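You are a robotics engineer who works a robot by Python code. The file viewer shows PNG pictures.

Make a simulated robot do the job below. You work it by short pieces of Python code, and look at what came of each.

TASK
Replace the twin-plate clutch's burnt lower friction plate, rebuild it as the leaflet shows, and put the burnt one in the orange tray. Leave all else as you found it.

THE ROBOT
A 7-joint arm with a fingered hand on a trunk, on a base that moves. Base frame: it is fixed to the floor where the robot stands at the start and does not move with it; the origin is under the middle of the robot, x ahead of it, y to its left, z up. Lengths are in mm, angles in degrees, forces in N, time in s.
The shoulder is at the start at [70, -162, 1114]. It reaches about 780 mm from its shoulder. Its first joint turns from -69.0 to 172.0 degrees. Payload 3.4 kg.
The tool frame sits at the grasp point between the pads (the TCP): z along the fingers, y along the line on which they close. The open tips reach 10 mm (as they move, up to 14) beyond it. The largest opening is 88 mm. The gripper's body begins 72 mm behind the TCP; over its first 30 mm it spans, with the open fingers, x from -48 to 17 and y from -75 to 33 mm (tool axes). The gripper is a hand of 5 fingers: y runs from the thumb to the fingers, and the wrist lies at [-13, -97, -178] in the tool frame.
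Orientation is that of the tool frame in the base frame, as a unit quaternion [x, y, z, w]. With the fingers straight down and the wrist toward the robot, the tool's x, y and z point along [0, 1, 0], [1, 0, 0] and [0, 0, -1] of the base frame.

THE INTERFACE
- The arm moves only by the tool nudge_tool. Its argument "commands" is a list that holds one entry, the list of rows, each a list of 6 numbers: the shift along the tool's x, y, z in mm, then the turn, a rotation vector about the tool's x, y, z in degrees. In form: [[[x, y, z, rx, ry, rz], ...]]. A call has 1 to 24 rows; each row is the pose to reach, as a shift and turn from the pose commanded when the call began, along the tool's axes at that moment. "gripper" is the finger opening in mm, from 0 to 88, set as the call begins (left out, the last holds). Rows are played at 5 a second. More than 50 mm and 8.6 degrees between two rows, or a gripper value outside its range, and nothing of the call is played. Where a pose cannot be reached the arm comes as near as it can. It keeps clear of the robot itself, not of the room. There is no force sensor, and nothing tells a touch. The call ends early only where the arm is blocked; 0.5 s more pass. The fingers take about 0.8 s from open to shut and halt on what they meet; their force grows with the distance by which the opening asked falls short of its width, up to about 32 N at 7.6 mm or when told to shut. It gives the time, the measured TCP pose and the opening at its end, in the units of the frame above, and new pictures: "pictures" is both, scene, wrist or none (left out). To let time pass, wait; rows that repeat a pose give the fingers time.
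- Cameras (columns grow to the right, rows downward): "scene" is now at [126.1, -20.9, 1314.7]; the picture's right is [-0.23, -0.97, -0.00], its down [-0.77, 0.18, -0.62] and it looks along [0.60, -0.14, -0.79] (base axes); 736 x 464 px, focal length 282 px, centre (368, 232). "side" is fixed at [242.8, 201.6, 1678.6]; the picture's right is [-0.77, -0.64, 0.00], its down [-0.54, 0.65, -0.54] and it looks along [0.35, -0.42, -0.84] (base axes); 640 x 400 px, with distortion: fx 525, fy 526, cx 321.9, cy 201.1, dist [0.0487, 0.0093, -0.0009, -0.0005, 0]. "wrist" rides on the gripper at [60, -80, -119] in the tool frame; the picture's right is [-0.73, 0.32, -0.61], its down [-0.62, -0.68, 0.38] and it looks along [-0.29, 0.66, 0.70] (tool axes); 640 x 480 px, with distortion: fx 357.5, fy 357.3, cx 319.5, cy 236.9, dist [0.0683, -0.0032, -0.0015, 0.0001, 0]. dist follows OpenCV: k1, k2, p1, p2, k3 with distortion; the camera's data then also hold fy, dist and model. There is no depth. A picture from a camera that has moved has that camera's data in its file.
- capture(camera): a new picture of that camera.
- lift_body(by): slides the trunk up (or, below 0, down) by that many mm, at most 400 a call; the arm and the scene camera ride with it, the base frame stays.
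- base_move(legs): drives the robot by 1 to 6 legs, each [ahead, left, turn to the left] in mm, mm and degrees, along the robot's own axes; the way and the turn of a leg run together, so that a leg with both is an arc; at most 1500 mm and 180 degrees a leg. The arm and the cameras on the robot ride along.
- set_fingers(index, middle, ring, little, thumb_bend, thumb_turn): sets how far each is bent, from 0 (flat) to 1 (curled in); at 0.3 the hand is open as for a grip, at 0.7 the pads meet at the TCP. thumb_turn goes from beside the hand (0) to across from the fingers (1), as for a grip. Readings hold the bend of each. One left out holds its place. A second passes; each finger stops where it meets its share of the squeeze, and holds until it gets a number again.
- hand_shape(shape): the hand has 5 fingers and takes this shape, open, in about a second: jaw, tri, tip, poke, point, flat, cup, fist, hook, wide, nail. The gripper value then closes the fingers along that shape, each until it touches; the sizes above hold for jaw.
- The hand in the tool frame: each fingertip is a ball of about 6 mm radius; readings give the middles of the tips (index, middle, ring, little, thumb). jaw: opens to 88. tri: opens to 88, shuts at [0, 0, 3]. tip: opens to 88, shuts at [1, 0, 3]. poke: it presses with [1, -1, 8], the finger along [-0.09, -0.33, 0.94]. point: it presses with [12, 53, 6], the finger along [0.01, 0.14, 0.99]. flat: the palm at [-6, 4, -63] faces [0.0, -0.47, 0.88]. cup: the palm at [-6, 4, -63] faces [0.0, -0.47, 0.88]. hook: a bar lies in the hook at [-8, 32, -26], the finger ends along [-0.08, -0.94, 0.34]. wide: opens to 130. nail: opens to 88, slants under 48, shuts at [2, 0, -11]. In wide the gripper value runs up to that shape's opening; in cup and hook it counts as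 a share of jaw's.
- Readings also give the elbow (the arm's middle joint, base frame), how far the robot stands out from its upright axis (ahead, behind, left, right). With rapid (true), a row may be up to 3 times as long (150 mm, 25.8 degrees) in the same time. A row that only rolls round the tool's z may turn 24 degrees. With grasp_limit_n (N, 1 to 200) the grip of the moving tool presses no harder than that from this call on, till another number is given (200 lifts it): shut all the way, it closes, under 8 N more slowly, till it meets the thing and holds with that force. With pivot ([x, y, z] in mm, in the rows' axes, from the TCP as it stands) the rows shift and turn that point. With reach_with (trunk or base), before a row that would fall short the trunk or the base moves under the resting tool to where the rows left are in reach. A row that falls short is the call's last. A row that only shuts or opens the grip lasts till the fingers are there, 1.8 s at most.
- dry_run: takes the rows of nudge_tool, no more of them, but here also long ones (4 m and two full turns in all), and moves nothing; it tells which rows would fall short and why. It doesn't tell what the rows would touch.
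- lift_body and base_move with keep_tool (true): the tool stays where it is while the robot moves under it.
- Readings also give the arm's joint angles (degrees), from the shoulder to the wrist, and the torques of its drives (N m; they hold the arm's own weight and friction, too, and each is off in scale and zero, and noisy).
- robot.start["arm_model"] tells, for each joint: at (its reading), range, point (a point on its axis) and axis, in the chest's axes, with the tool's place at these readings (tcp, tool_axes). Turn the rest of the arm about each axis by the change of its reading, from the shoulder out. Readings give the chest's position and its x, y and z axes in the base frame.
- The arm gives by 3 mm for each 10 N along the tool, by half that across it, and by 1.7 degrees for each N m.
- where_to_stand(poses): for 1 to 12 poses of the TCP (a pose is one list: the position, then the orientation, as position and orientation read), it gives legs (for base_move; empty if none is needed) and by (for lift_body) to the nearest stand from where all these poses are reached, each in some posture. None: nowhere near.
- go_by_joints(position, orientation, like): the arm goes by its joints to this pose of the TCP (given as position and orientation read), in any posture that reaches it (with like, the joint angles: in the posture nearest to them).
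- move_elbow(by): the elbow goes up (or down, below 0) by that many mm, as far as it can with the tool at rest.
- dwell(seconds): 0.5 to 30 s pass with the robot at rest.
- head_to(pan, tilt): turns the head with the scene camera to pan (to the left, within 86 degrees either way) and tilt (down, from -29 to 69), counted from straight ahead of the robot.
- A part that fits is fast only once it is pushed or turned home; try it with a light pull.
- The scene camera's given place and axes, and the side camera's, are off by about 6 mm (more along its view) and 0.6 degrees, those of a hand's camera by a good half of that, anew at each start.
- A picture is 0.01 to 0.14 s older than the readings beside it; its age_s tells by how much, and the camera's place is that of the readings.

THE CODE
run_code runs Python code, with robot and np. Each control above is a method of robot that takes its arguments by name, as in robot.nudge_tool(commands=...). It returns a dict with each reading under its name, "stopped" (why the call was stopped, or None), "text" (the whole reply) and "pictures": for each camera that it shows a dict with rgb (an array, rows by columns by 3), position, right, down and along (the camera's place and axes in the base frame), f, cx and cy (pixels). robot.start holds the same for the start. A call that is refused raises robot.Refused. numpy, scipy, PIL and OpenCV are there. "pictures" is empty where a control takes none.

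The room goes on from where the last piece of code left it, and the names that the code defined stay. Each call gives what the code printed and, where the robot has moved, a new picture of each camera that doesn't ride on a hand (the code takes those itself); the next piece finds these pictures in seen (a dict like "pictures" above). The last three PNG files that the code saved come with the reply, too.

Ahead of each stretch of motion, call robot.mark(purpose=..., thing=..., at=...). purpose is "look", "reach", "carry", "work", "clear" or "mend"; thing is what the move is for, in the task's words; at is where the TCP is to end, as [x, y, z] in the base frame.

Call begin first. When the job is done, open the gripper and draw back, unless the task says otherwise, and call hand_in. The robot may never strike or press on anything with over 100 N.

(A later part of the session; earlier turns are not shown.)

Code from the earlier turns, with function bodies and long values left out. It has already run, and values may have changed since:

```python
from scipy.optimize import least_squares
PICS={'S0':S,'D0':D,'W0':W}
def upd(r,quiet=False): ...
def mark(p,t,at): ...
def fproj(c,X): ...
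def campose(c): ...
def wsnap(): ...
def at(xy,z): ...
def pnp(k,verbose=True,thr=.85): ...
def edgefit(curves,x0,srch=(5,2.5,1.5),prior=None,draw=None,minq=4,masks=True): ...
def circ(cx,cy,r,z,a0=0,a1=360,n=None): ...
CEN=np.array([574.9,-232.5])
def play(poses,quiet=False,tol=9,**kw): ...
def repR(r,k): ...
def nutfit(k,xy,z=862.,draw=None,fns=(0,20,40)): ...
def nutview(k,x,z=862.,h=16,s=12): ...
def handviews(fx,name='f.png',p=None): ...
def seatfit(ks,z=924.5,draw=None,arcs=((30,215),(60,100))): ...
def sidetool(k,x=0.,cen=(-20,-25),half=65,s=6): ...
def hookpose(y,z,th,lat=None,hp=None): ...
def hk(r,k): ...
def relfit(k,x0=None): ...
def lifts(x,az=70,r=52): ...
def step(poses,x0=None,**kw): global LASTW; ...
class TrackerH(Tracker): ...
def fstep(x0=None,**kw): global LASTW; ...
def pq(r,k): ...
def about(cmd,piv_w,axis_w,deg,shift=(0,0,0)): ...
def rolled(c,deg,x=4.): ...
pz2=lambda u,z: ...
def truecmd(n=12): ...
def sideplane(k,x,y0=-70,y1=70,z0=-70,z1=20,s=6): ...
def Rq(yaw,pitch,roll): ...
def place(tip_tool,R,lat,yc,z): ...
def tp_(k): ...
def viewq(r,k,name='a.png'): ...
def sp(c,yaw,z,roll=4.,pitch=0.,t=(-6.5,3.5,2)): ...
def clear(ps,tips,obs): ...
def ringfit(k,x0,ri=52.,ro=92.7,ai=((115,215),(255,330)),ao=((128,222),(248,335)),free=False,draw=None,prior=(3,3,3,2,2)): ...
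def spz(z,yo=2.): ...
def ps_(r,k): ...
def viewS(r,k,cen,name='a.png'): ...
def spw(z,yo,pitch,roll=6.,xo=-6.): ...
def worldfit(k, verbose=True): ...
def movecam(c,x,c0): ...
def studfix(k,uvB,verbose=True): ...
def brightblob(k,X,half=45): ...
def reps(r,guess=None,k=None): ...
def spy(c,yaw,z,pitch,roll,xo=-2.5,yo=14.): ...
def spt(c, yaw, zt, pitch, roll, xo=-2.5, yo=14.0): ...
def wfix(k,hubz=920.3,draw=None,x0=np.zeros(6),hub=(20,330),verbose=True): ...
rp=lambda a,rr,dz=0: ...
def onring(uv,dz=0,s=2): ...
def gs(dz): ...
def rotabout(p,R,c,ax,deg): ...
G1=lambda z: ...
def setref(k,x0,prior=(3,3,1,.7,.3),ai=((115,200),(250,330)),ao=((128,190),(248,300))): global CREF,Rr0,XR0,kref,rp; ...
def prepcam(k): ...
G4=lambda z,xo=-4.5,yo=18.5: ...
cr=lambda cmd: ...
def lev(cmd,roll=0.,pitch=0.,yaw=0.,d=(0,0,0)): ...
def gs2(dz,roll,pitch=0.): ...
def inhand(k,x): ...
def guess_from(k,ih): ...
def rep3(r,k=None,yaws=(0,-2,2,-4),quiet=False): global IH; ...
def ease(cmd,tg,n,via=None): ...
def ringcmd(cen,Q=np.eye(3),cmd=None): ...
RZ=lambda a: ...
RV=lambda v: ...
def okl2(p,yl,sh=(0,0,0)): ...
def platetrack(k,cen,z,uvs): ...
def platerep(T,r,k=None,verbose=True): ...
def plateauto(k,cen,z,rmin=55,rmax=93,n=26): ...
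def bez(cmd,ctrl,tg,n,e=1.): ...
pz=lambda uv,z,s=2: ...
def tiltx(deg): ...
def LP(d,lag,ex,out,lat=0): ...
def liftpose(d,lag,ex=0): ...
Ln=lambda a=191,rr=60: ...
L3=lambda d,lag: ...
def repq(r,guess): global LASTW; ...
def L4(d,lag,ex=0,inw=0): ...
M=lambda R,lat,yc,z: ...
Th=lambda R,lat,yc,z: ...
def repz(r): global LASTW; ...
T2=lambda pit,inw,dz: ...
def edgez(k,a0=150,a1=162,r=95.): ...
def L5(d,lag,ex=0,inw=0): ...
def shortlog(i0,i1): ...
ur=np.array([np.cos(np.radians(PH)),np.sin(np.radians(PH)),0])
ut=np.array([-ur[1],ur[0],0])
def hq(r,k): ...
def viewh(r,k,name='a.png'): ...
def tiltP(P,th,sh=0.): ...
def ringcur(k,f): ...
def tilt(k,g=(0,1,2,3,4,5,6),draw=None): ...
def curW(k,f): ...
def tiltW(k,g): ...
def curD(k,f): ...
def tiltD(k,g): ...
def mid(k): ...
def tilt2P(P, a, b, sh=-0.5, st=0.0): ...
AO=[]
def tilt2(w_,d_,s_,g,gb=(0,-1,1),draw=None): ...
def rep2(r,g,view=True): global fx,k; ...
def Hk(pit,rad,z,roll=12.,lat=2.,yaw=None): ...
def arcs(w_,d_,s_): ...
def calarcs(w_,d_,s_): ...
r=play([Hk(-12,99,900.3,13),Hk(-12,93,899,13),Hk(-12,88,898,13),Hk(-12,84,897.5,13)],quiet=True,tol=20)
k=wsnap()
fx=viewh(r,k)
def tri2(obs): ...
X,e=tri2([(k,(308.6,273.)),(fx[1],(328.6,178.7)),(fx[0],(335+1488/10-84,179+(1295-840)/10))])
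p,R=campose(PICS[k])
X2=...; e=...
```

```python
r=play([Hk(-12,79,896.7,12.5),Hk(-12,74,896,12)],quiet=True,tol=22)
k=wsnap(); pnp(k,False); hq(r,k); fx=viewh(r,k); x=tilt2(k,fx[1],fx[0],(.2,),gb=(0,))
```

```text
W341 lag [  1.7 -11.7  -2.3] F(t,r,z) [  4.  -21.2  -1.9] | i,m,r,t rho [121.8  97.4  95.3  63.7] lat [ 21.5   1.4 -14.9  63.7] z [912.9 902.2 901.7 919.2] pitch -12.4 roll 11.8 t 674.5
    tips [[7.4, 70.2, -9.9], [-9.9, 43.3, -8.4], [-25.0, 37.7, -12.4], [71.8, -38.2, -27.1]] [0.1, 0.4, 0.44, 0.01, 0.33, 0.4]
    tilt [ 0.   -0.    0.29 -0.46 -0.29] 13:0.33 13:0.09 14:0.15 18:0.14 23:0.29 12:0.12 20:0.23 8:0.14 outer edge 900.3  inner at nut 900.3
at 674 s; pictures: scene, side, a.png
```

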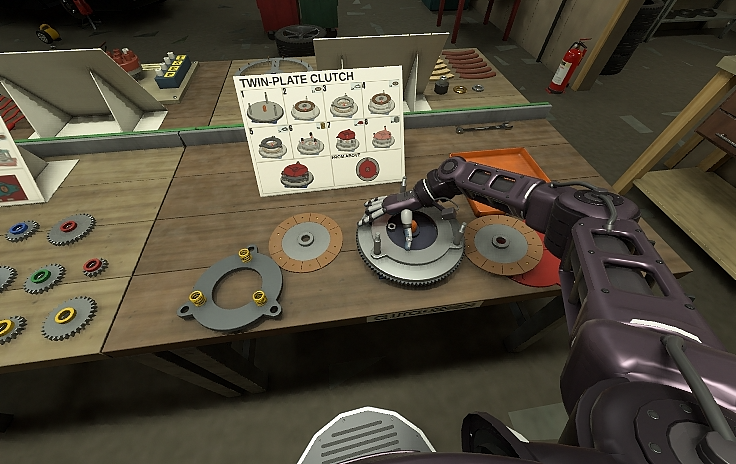

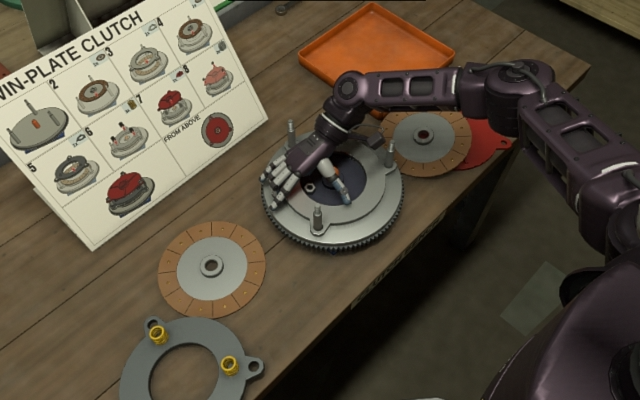

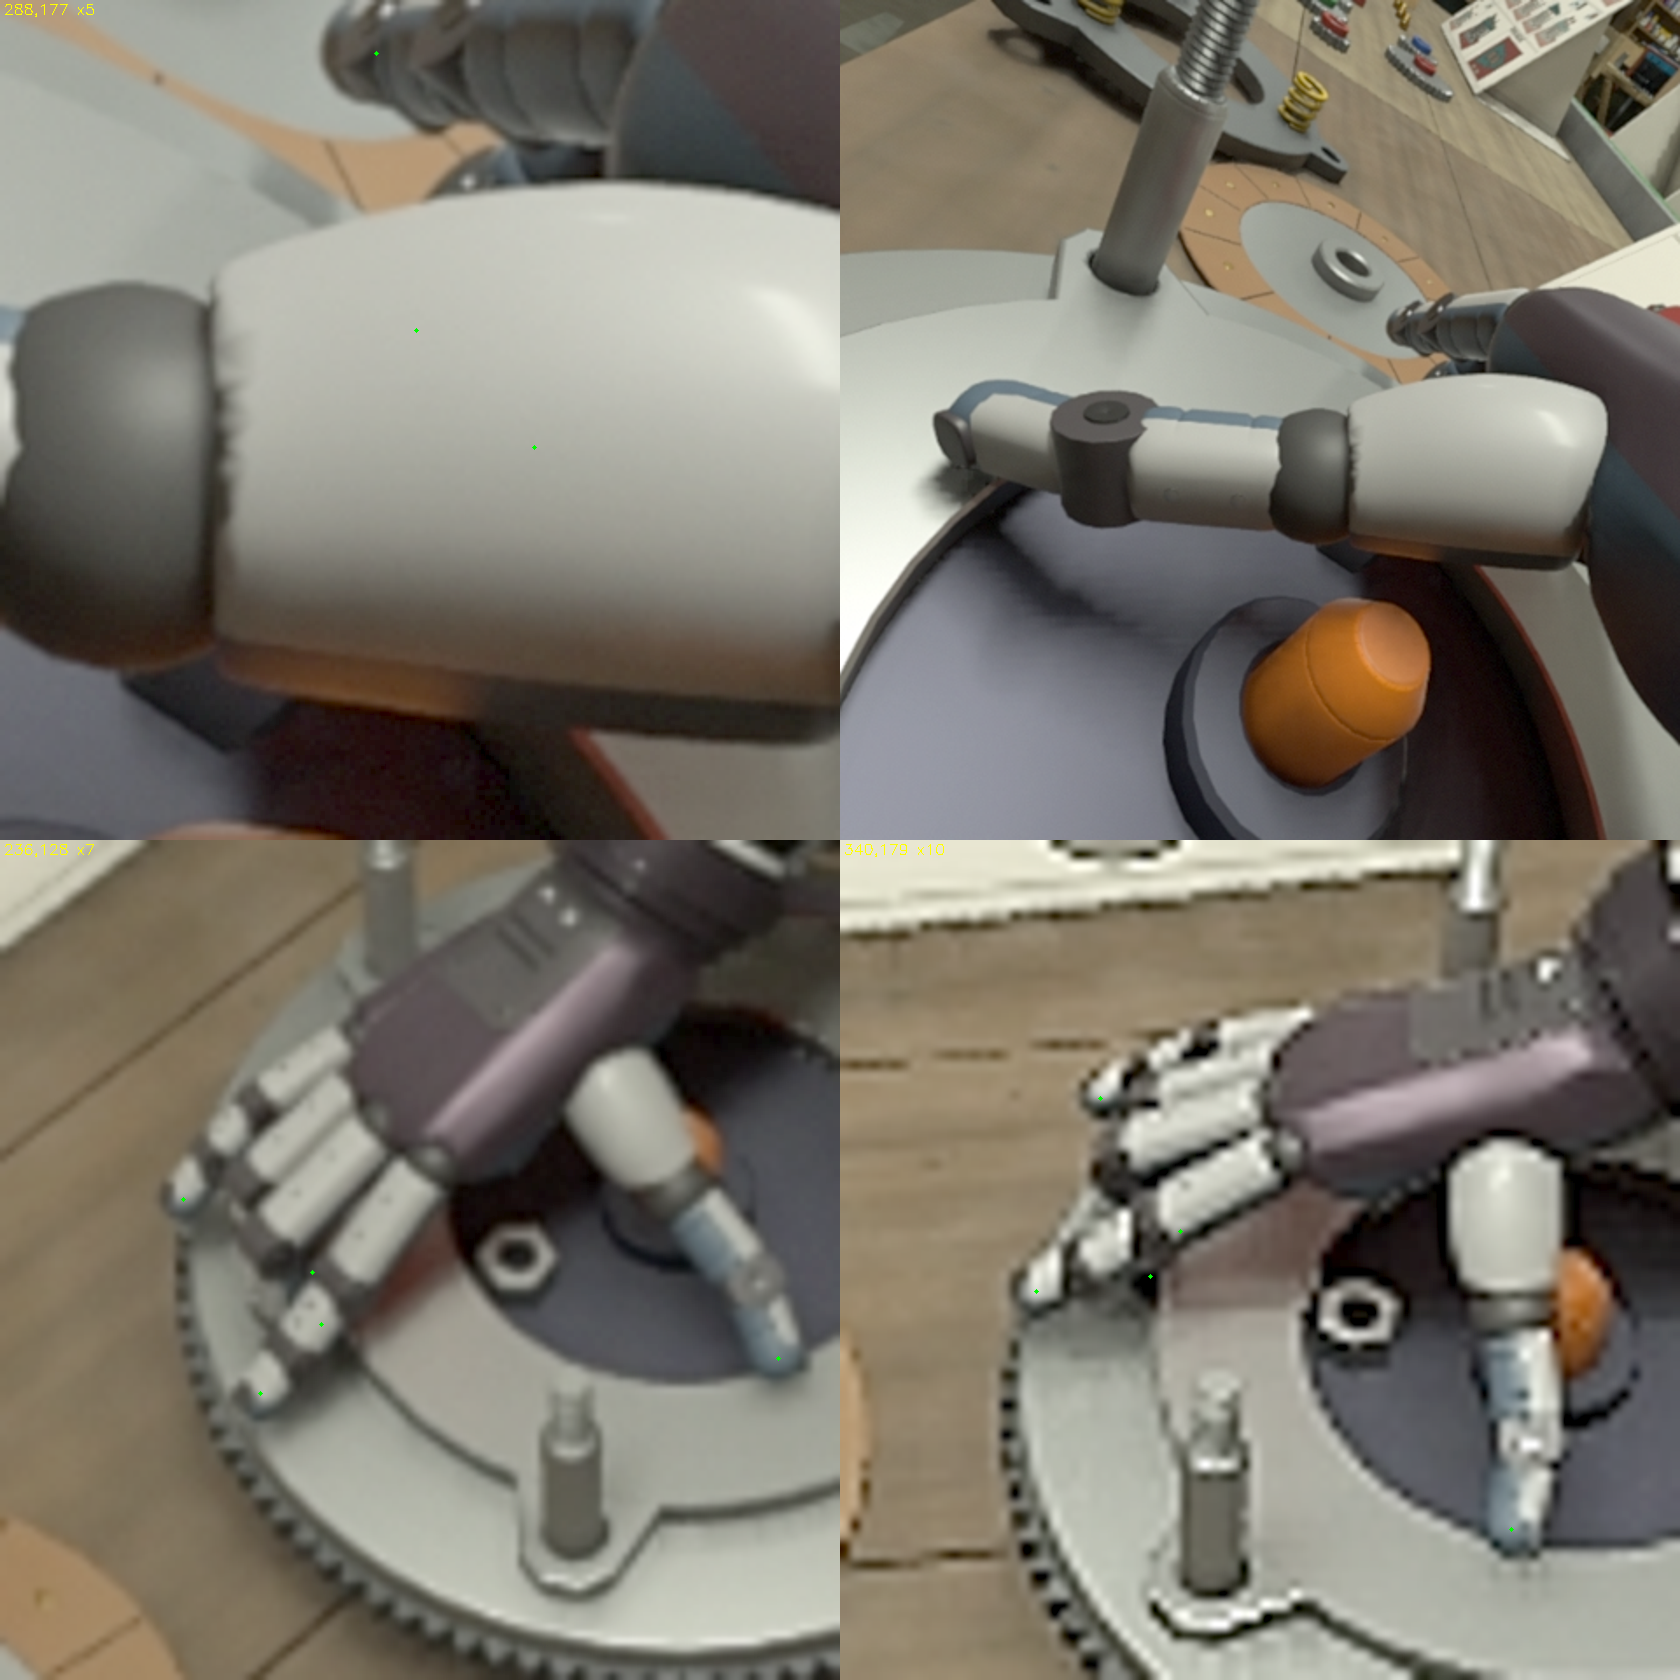

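```python
mark('work','intermediate ring',Hk(-2,72,915)[0])
r=play([Hk(-10.5,73,901),Hk(-8,72.5,906),Hk(-5.5,72,910.5),Hk(-3,72,914.5)],quiet=True,tol=24)
x=rep2(r,(.2,1.2,2.2,3.2))
```

```text
W342 lag [  1.2 -10.5   3.1] F(t,r,z) [  3.3 -22.    8.5] | i,m,r,t rho [120.7  95.7  95.2  64.8] lat [ 22.1   1.4 -15.5  64.8] z [919.1 911.5 911.5 944.8] pitch -2.5 roll 12.3 t 675.7
    tips [[7.4, 70.2, -9.9], [-10.7, 44.2, -7.3], [-26.8, 40.1, -11.0], [71.8, -38.2, -27.1]] [0.1, 0.37, 0.41, 0.01, 0.33, 0.41]
    tilt [ 1.63 -0.34 -0.13 -0.12 -0.04] 14:0.17 16:0.07 14:0.19 18:0.21 22:0.25 12:0.19 20:0.19 8:0.18 outer edge 905.7  inner at nut 904.6
at 676 s; pictures: scene, side, a.png
```

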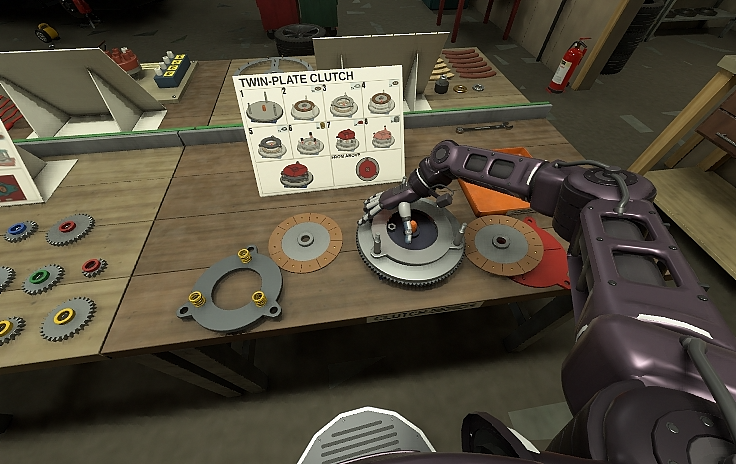

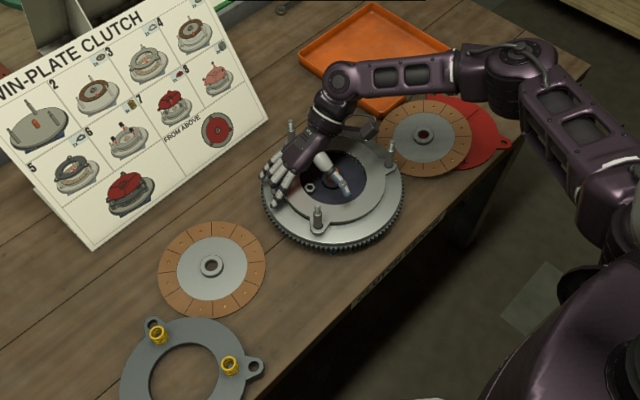

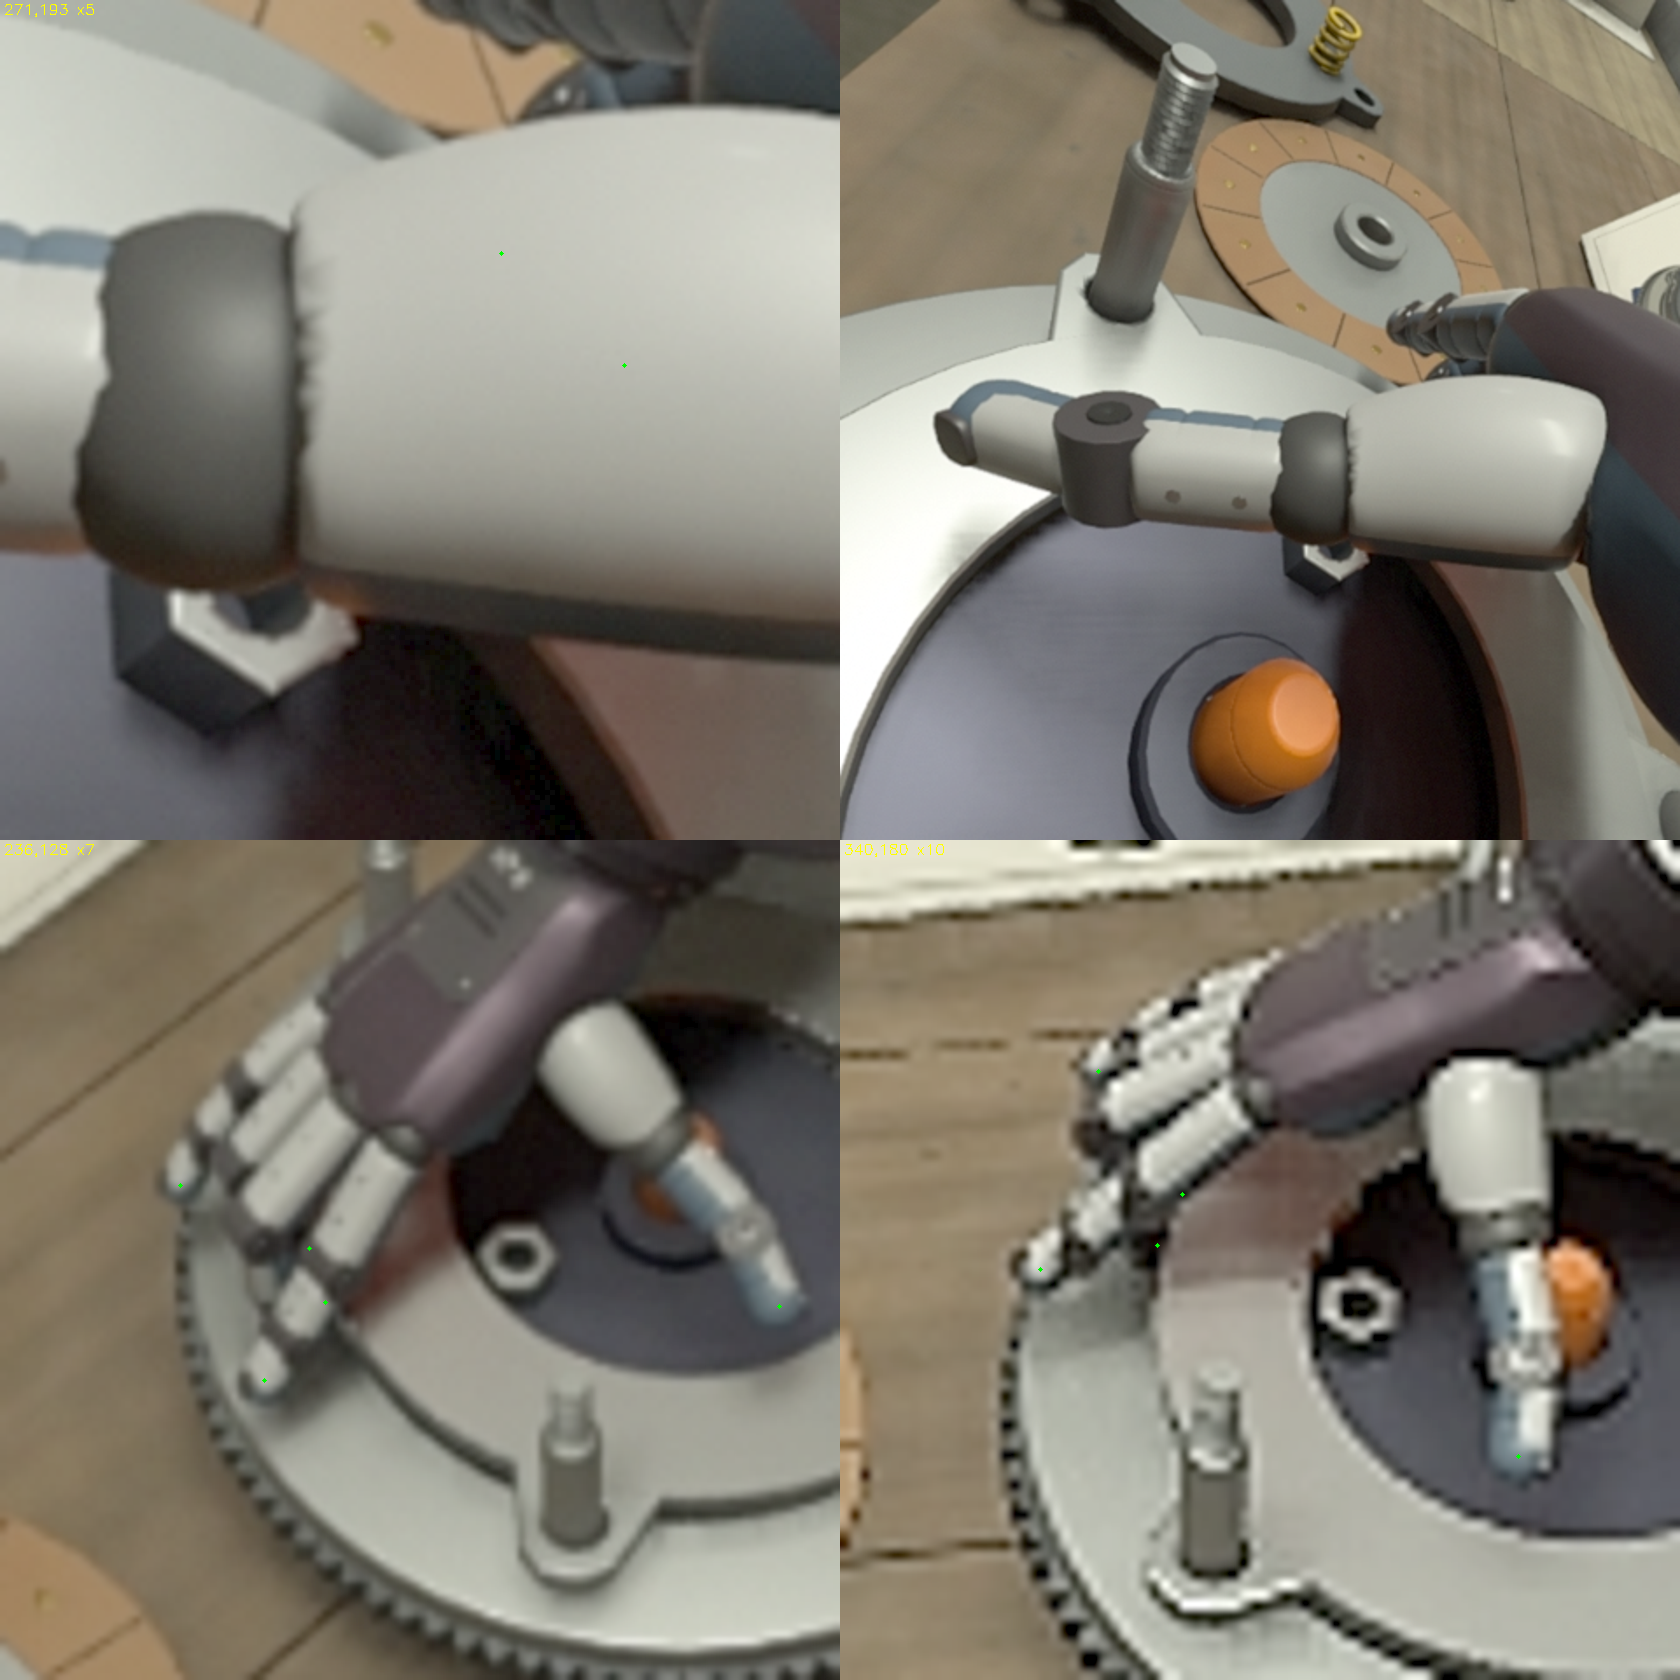

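```python
r=upd(robot.set_fingers(index=.62),True); x=rep2(r,(.2,1.2,2.2))
```

```text
W343 lag [  0.8 -14.    0.6] F(t,r,z) [  3.3 -26.6   6.5] | i,m,r,t rho [97.3 96.2 95.9 65.7] lat [ 22.4   2.  -15.5  65.5] z [906.7 914.9 914.5 947. ] pitch -2.8 roll 12.2 t 677.0
    tips [[8.5, 42.3, 4.6], [-9.7, 41.4, -7.8], [-26.4, 37.4, -11.2], [71.8, -38.2, -27.1]] [0.35, 0.4, 0.45, 0.01, 0.35, 0.44]
    tilt [ 1.68 -0.37  0.02 -0.1   0.03] 14:0.13 16:0.24 14:0.20 18:0.19 22:0.26 12:0.25 20:0.20 8:0.20 outer edge 905.9  inner at nut 904.8
at 677 s; pictures: scene, side, a.png
```

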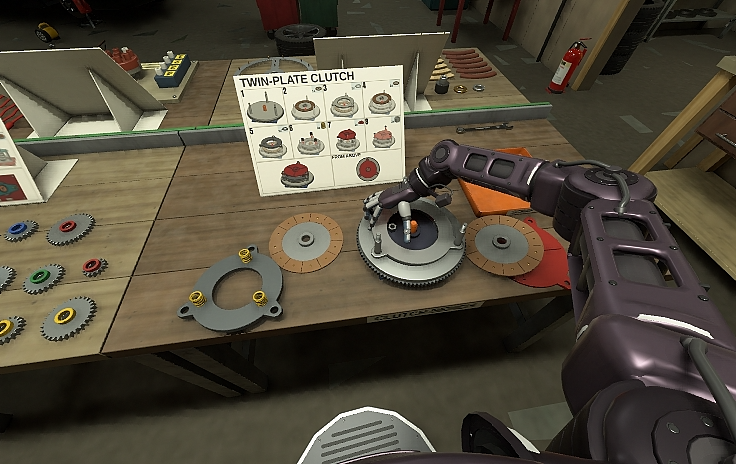

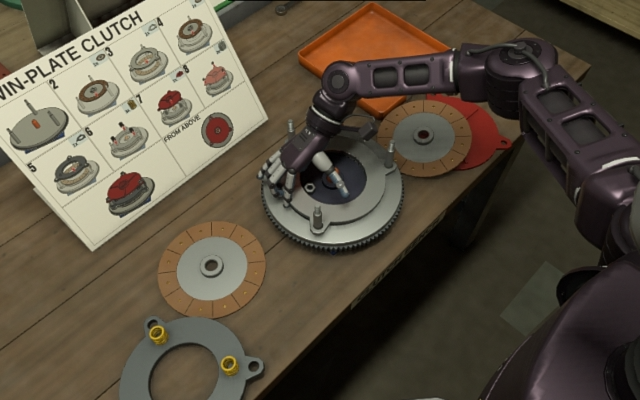

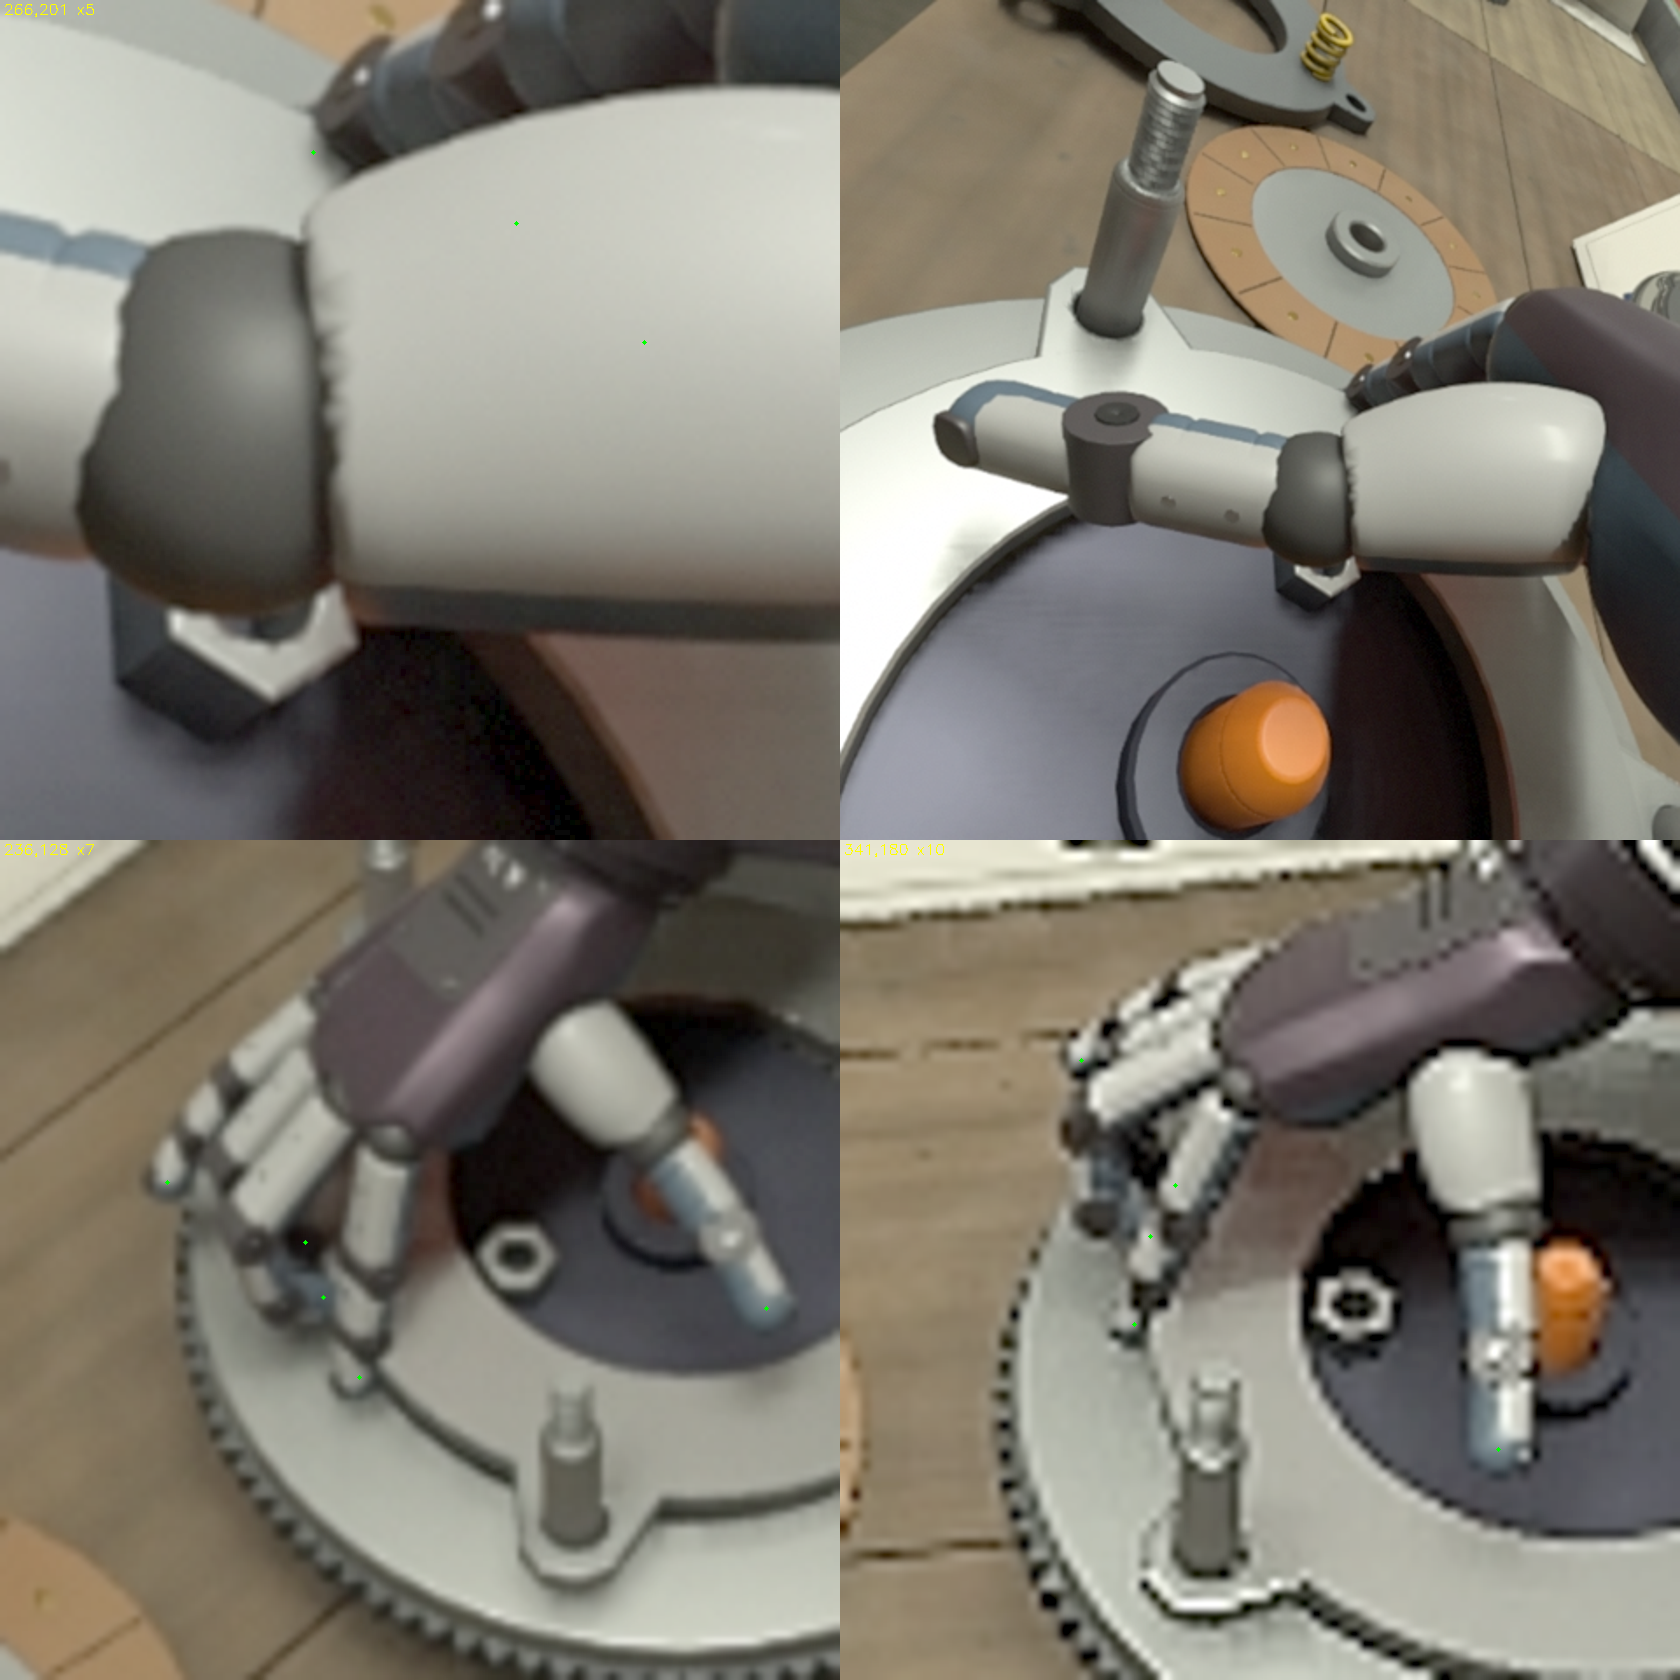

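```python
r=upd(robot.set_fingers(middle=.27),True); x=rep2(r,(.2,1.2,2.2))
```

```text
W344 lag [  0.6 -12.3   0.4] F(t,r,z) [  1.2 -22.4   3.7] | i,m,r,t rho [ 97.4 106.8  95.   65.7] lat [ 20.8   4.9 -15.3  65.6] z [907.  910.3 914.5 947.1] pitch -2.9 roll 12.1 t 677.9
    tips [[6.4, 44.3, 4.2], [-10.1, 53.6, -2.2], [-26.7, 38.2, -10.9], [71.8, -38.2, -27.1]] [0.34, 0.28, 0.43, 0.01, 0.35, 0.42]
    tilt [ 1.64 -0.36  0.29 -0.07 -0.08] 14:0.09 16:0.13 14:0.18 18:0.17 22:0.25 12:0.23 20:0.25 8:0.16 outer edge 905.7  inner at nut 904.7
at 678 s; pictures: scene, side, a.png
```

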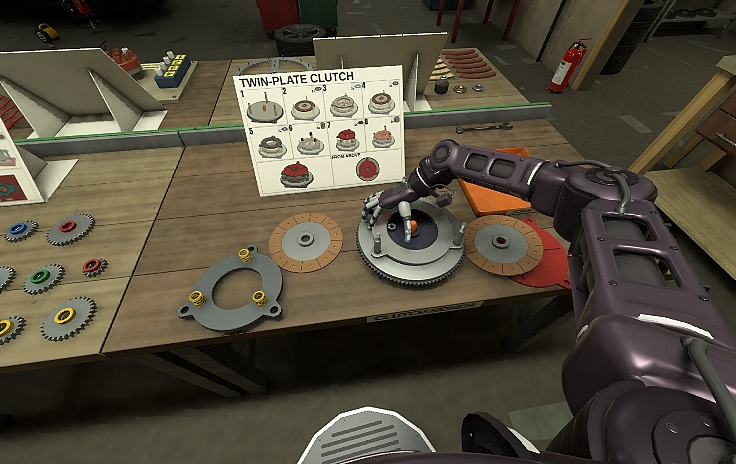

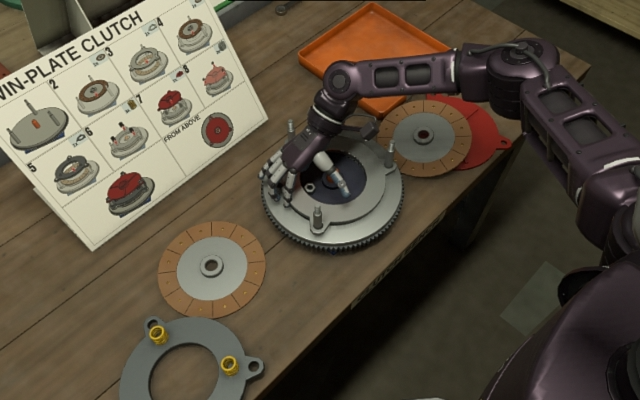

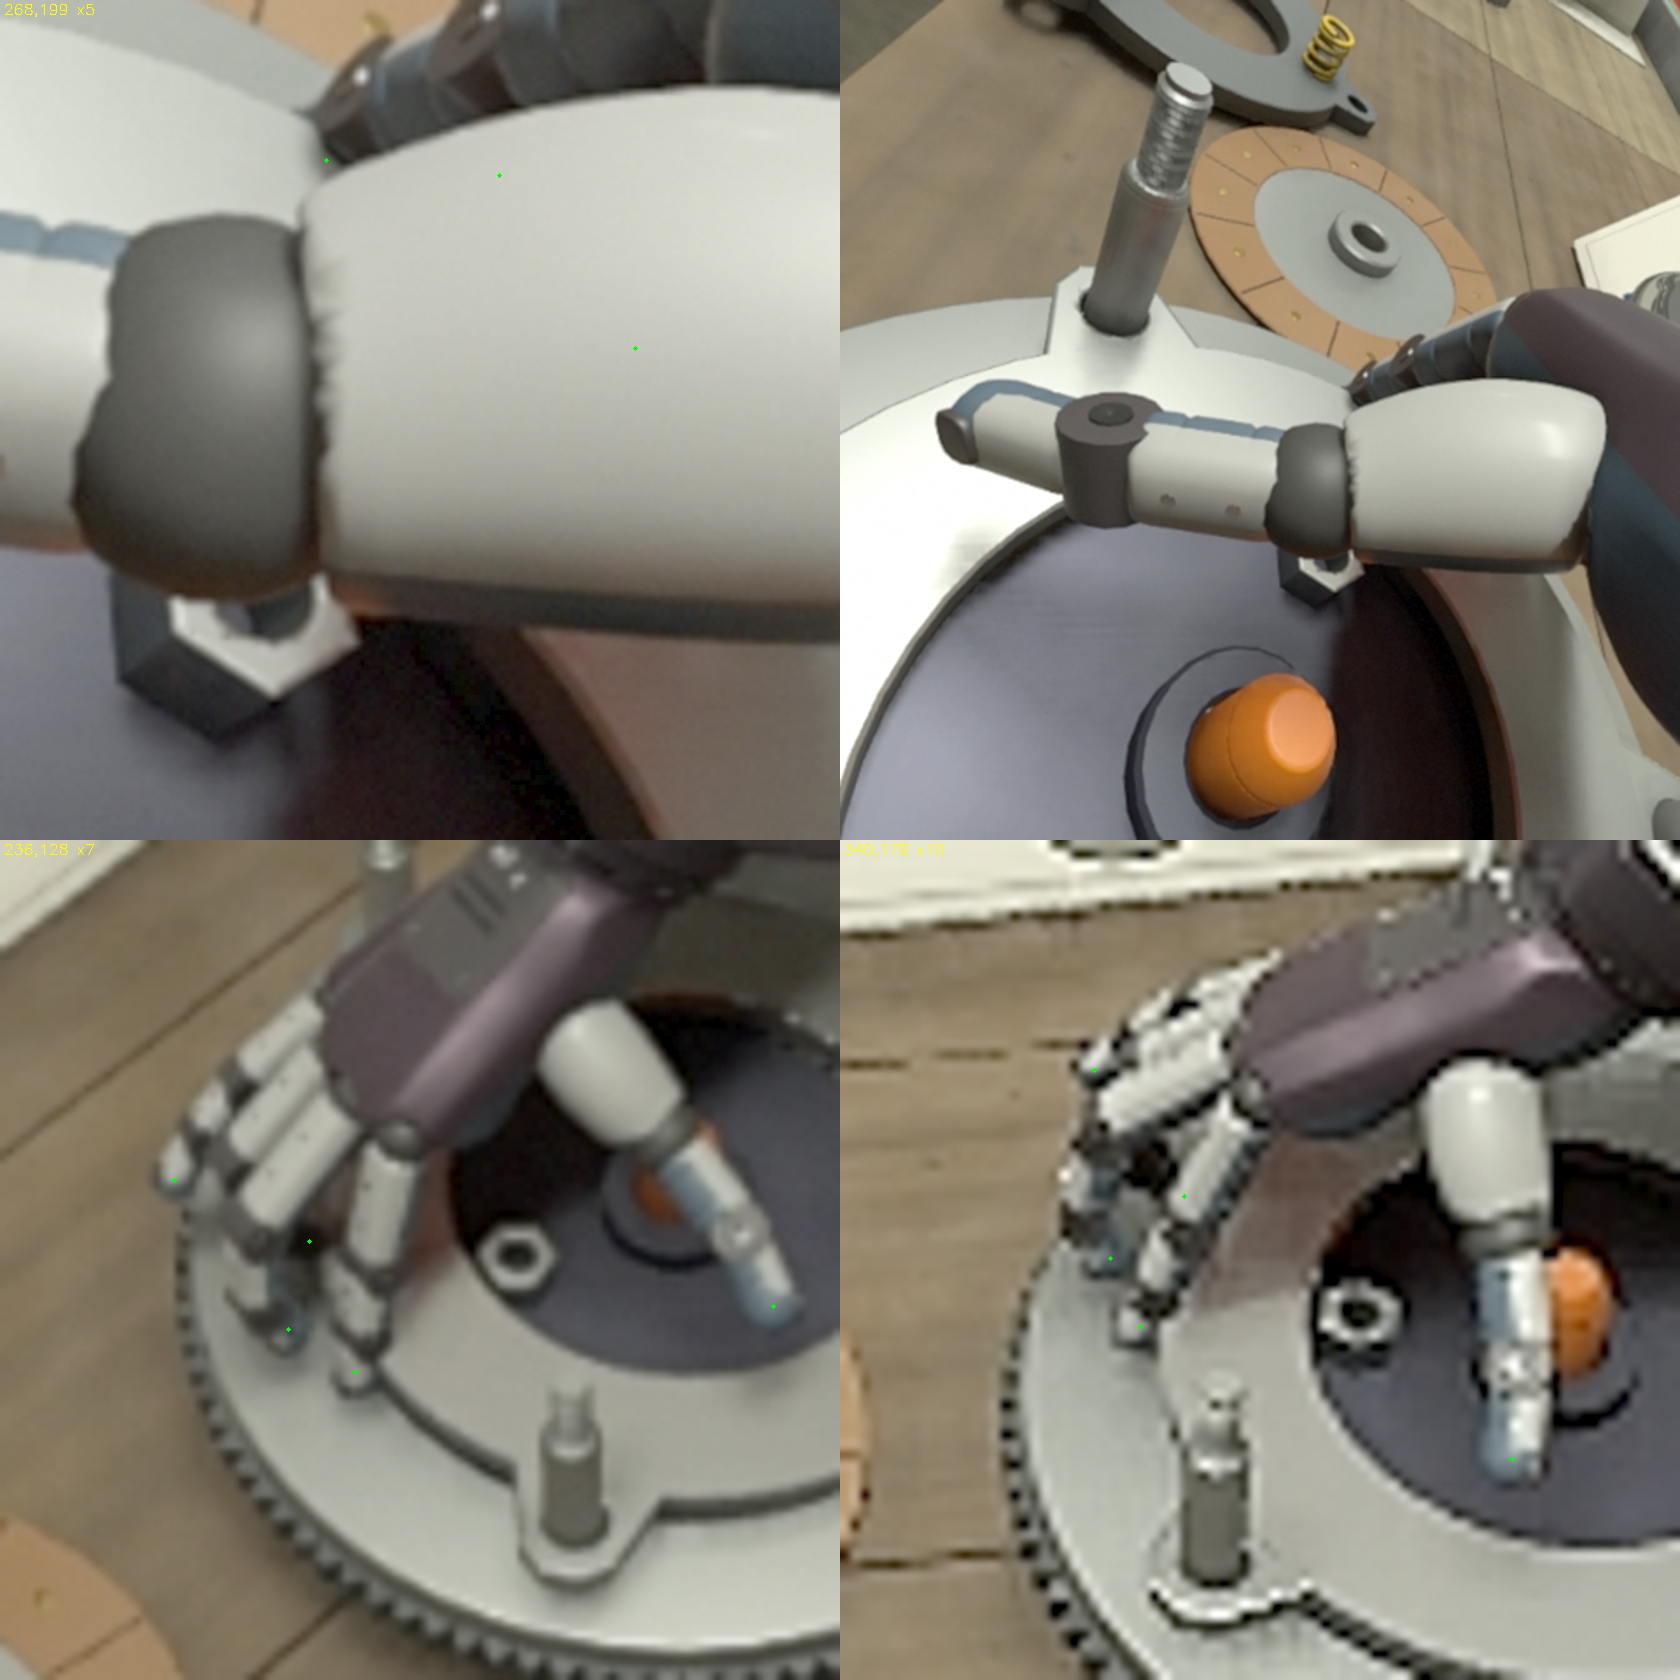

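```python
r=upd(robot.set_fingers(middle=.62),True); x=rep2(r,(.2,1.2,2.2))
```

```text
W345 lag [  0.7 -13.5   0.3] F(t,r,z) [  1.5 -24.2   3.9] | i,m,r,t rho [97.7 95.6 96.  65.7] lat [ 21.4   4.4 -14.6  65.5] z [907.5 902.8 915.  947.1] pitch -3.0 roll 12.1 t 678.9
    tips [[7.2, 43.4, 4.0], [-10.3, 40.9, 4.9], [-25.9, 38.2, -11.1], [71.8, -38.2, -27.1]] [0.35, 0.38, 0.44, 0.01, 0.34, 0.45]
    tilt [ 1.66 -0.29  0.39 -0.18 -0.08] 14:0.16 16:0.11 14:0.20 18:0.18 22:0.27 12:0.24 20:0.18 8:0.19 outer edge 905.7  inner at nut 904.7
at 679 s; pictures: scene, side, a.png
```

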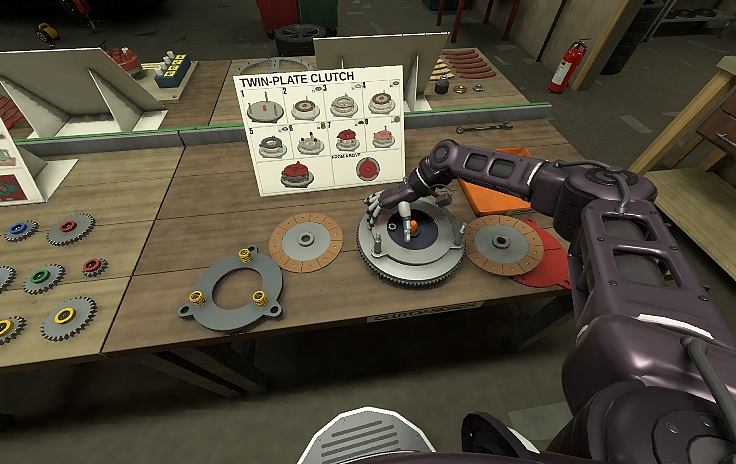

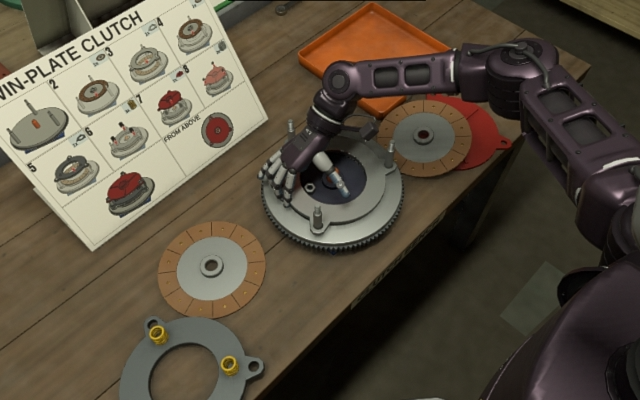

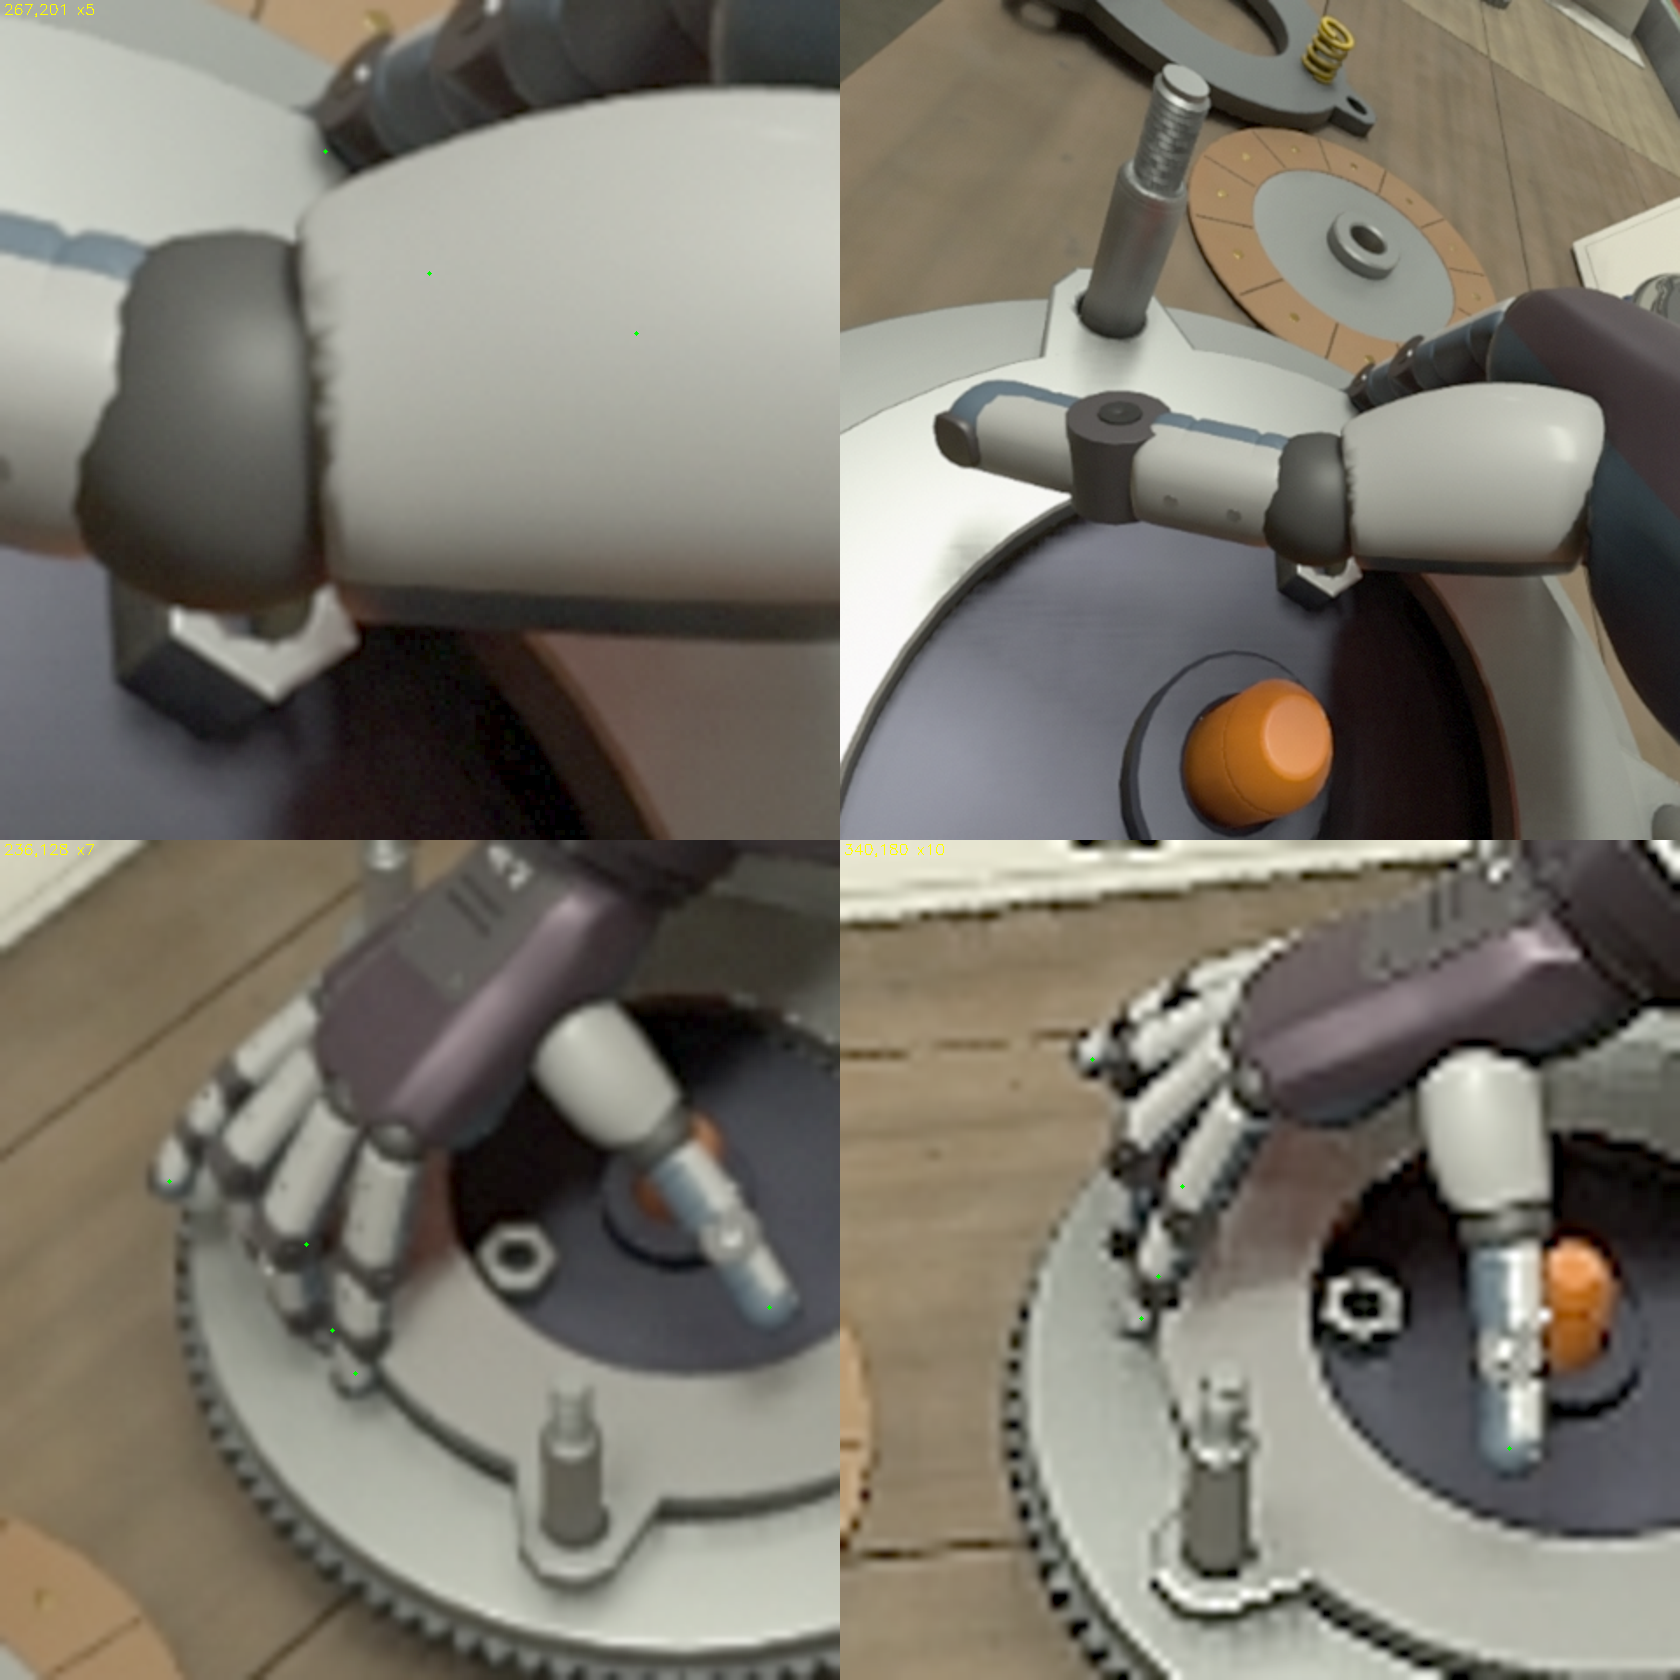

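```python
r=upd(robot.set_fingers(ring=.29),True); x=rep2(r,(.2,1.2,2.2))
if x[0]>1.2:
    r=upd(robot.set_fingers(ring=.62),True); x=rep2(r,(.2,1.2,2.2))
```

```text
W346 lag [ -0.1 -12.    0. ] F(t,r,z) [  0.7 -22.5   3.4] | i,m,r,t rho [ 96.2  95.  108.5  66.7] lat [ 22.4   3.1 -10.8  66.7] z [907.5 902.5 909.6 947. ] pitch -3.3 roll 12.0 t 680.2
    tips [[7.7, 43.1, 4.5], [-12.3, 41.6, 5.3], [-26.1, 53.0, -4.3], [71.8, -38.2, -27.1]] [0.34, 0.36, 0.28, 0.01, 0.34, 0.45]
    tilt [ 1.59 -0.13  0.22 -0.02 -0.03] 14:0.07 16:0.20 14:0.17 18:0.17 22:0.30 12:0.20 20:0.18 8:0.14 outer edge 905.5  inner at nut 904.5
W347 lag [ -0.8 -13.5  -0.9] F(t,r,z) [ -0.6 -24.1   2. ] | i,m,r,t rho [97.1 96.3 95.4 67.2] lat [ 22.4   3.8 -12.8  67.1] z [908.6 903.5 905.2 948. ] pitch -3.2 roll 12.0 t 681.2
    tips [[6.8, 42.4, 4.0], [-12.4, 41.3, 5.1], [-27.9, 37.3, -0.2], [71.8, -38.2, -27.1]] [0.36, 0.38, 0.42, 0.01, 0.34, 0.45]
    tilt [ 1.77 -0.47 -0.22  0.06  0.21] 14:0.12 16:0.13 14:0.20 18:0.18 22:0.25 12:0.18 20:0.17 8:0.23 outer edge 906.2  inner at nut 905.0
at 681 s; pictures: scene, side, a.png
```

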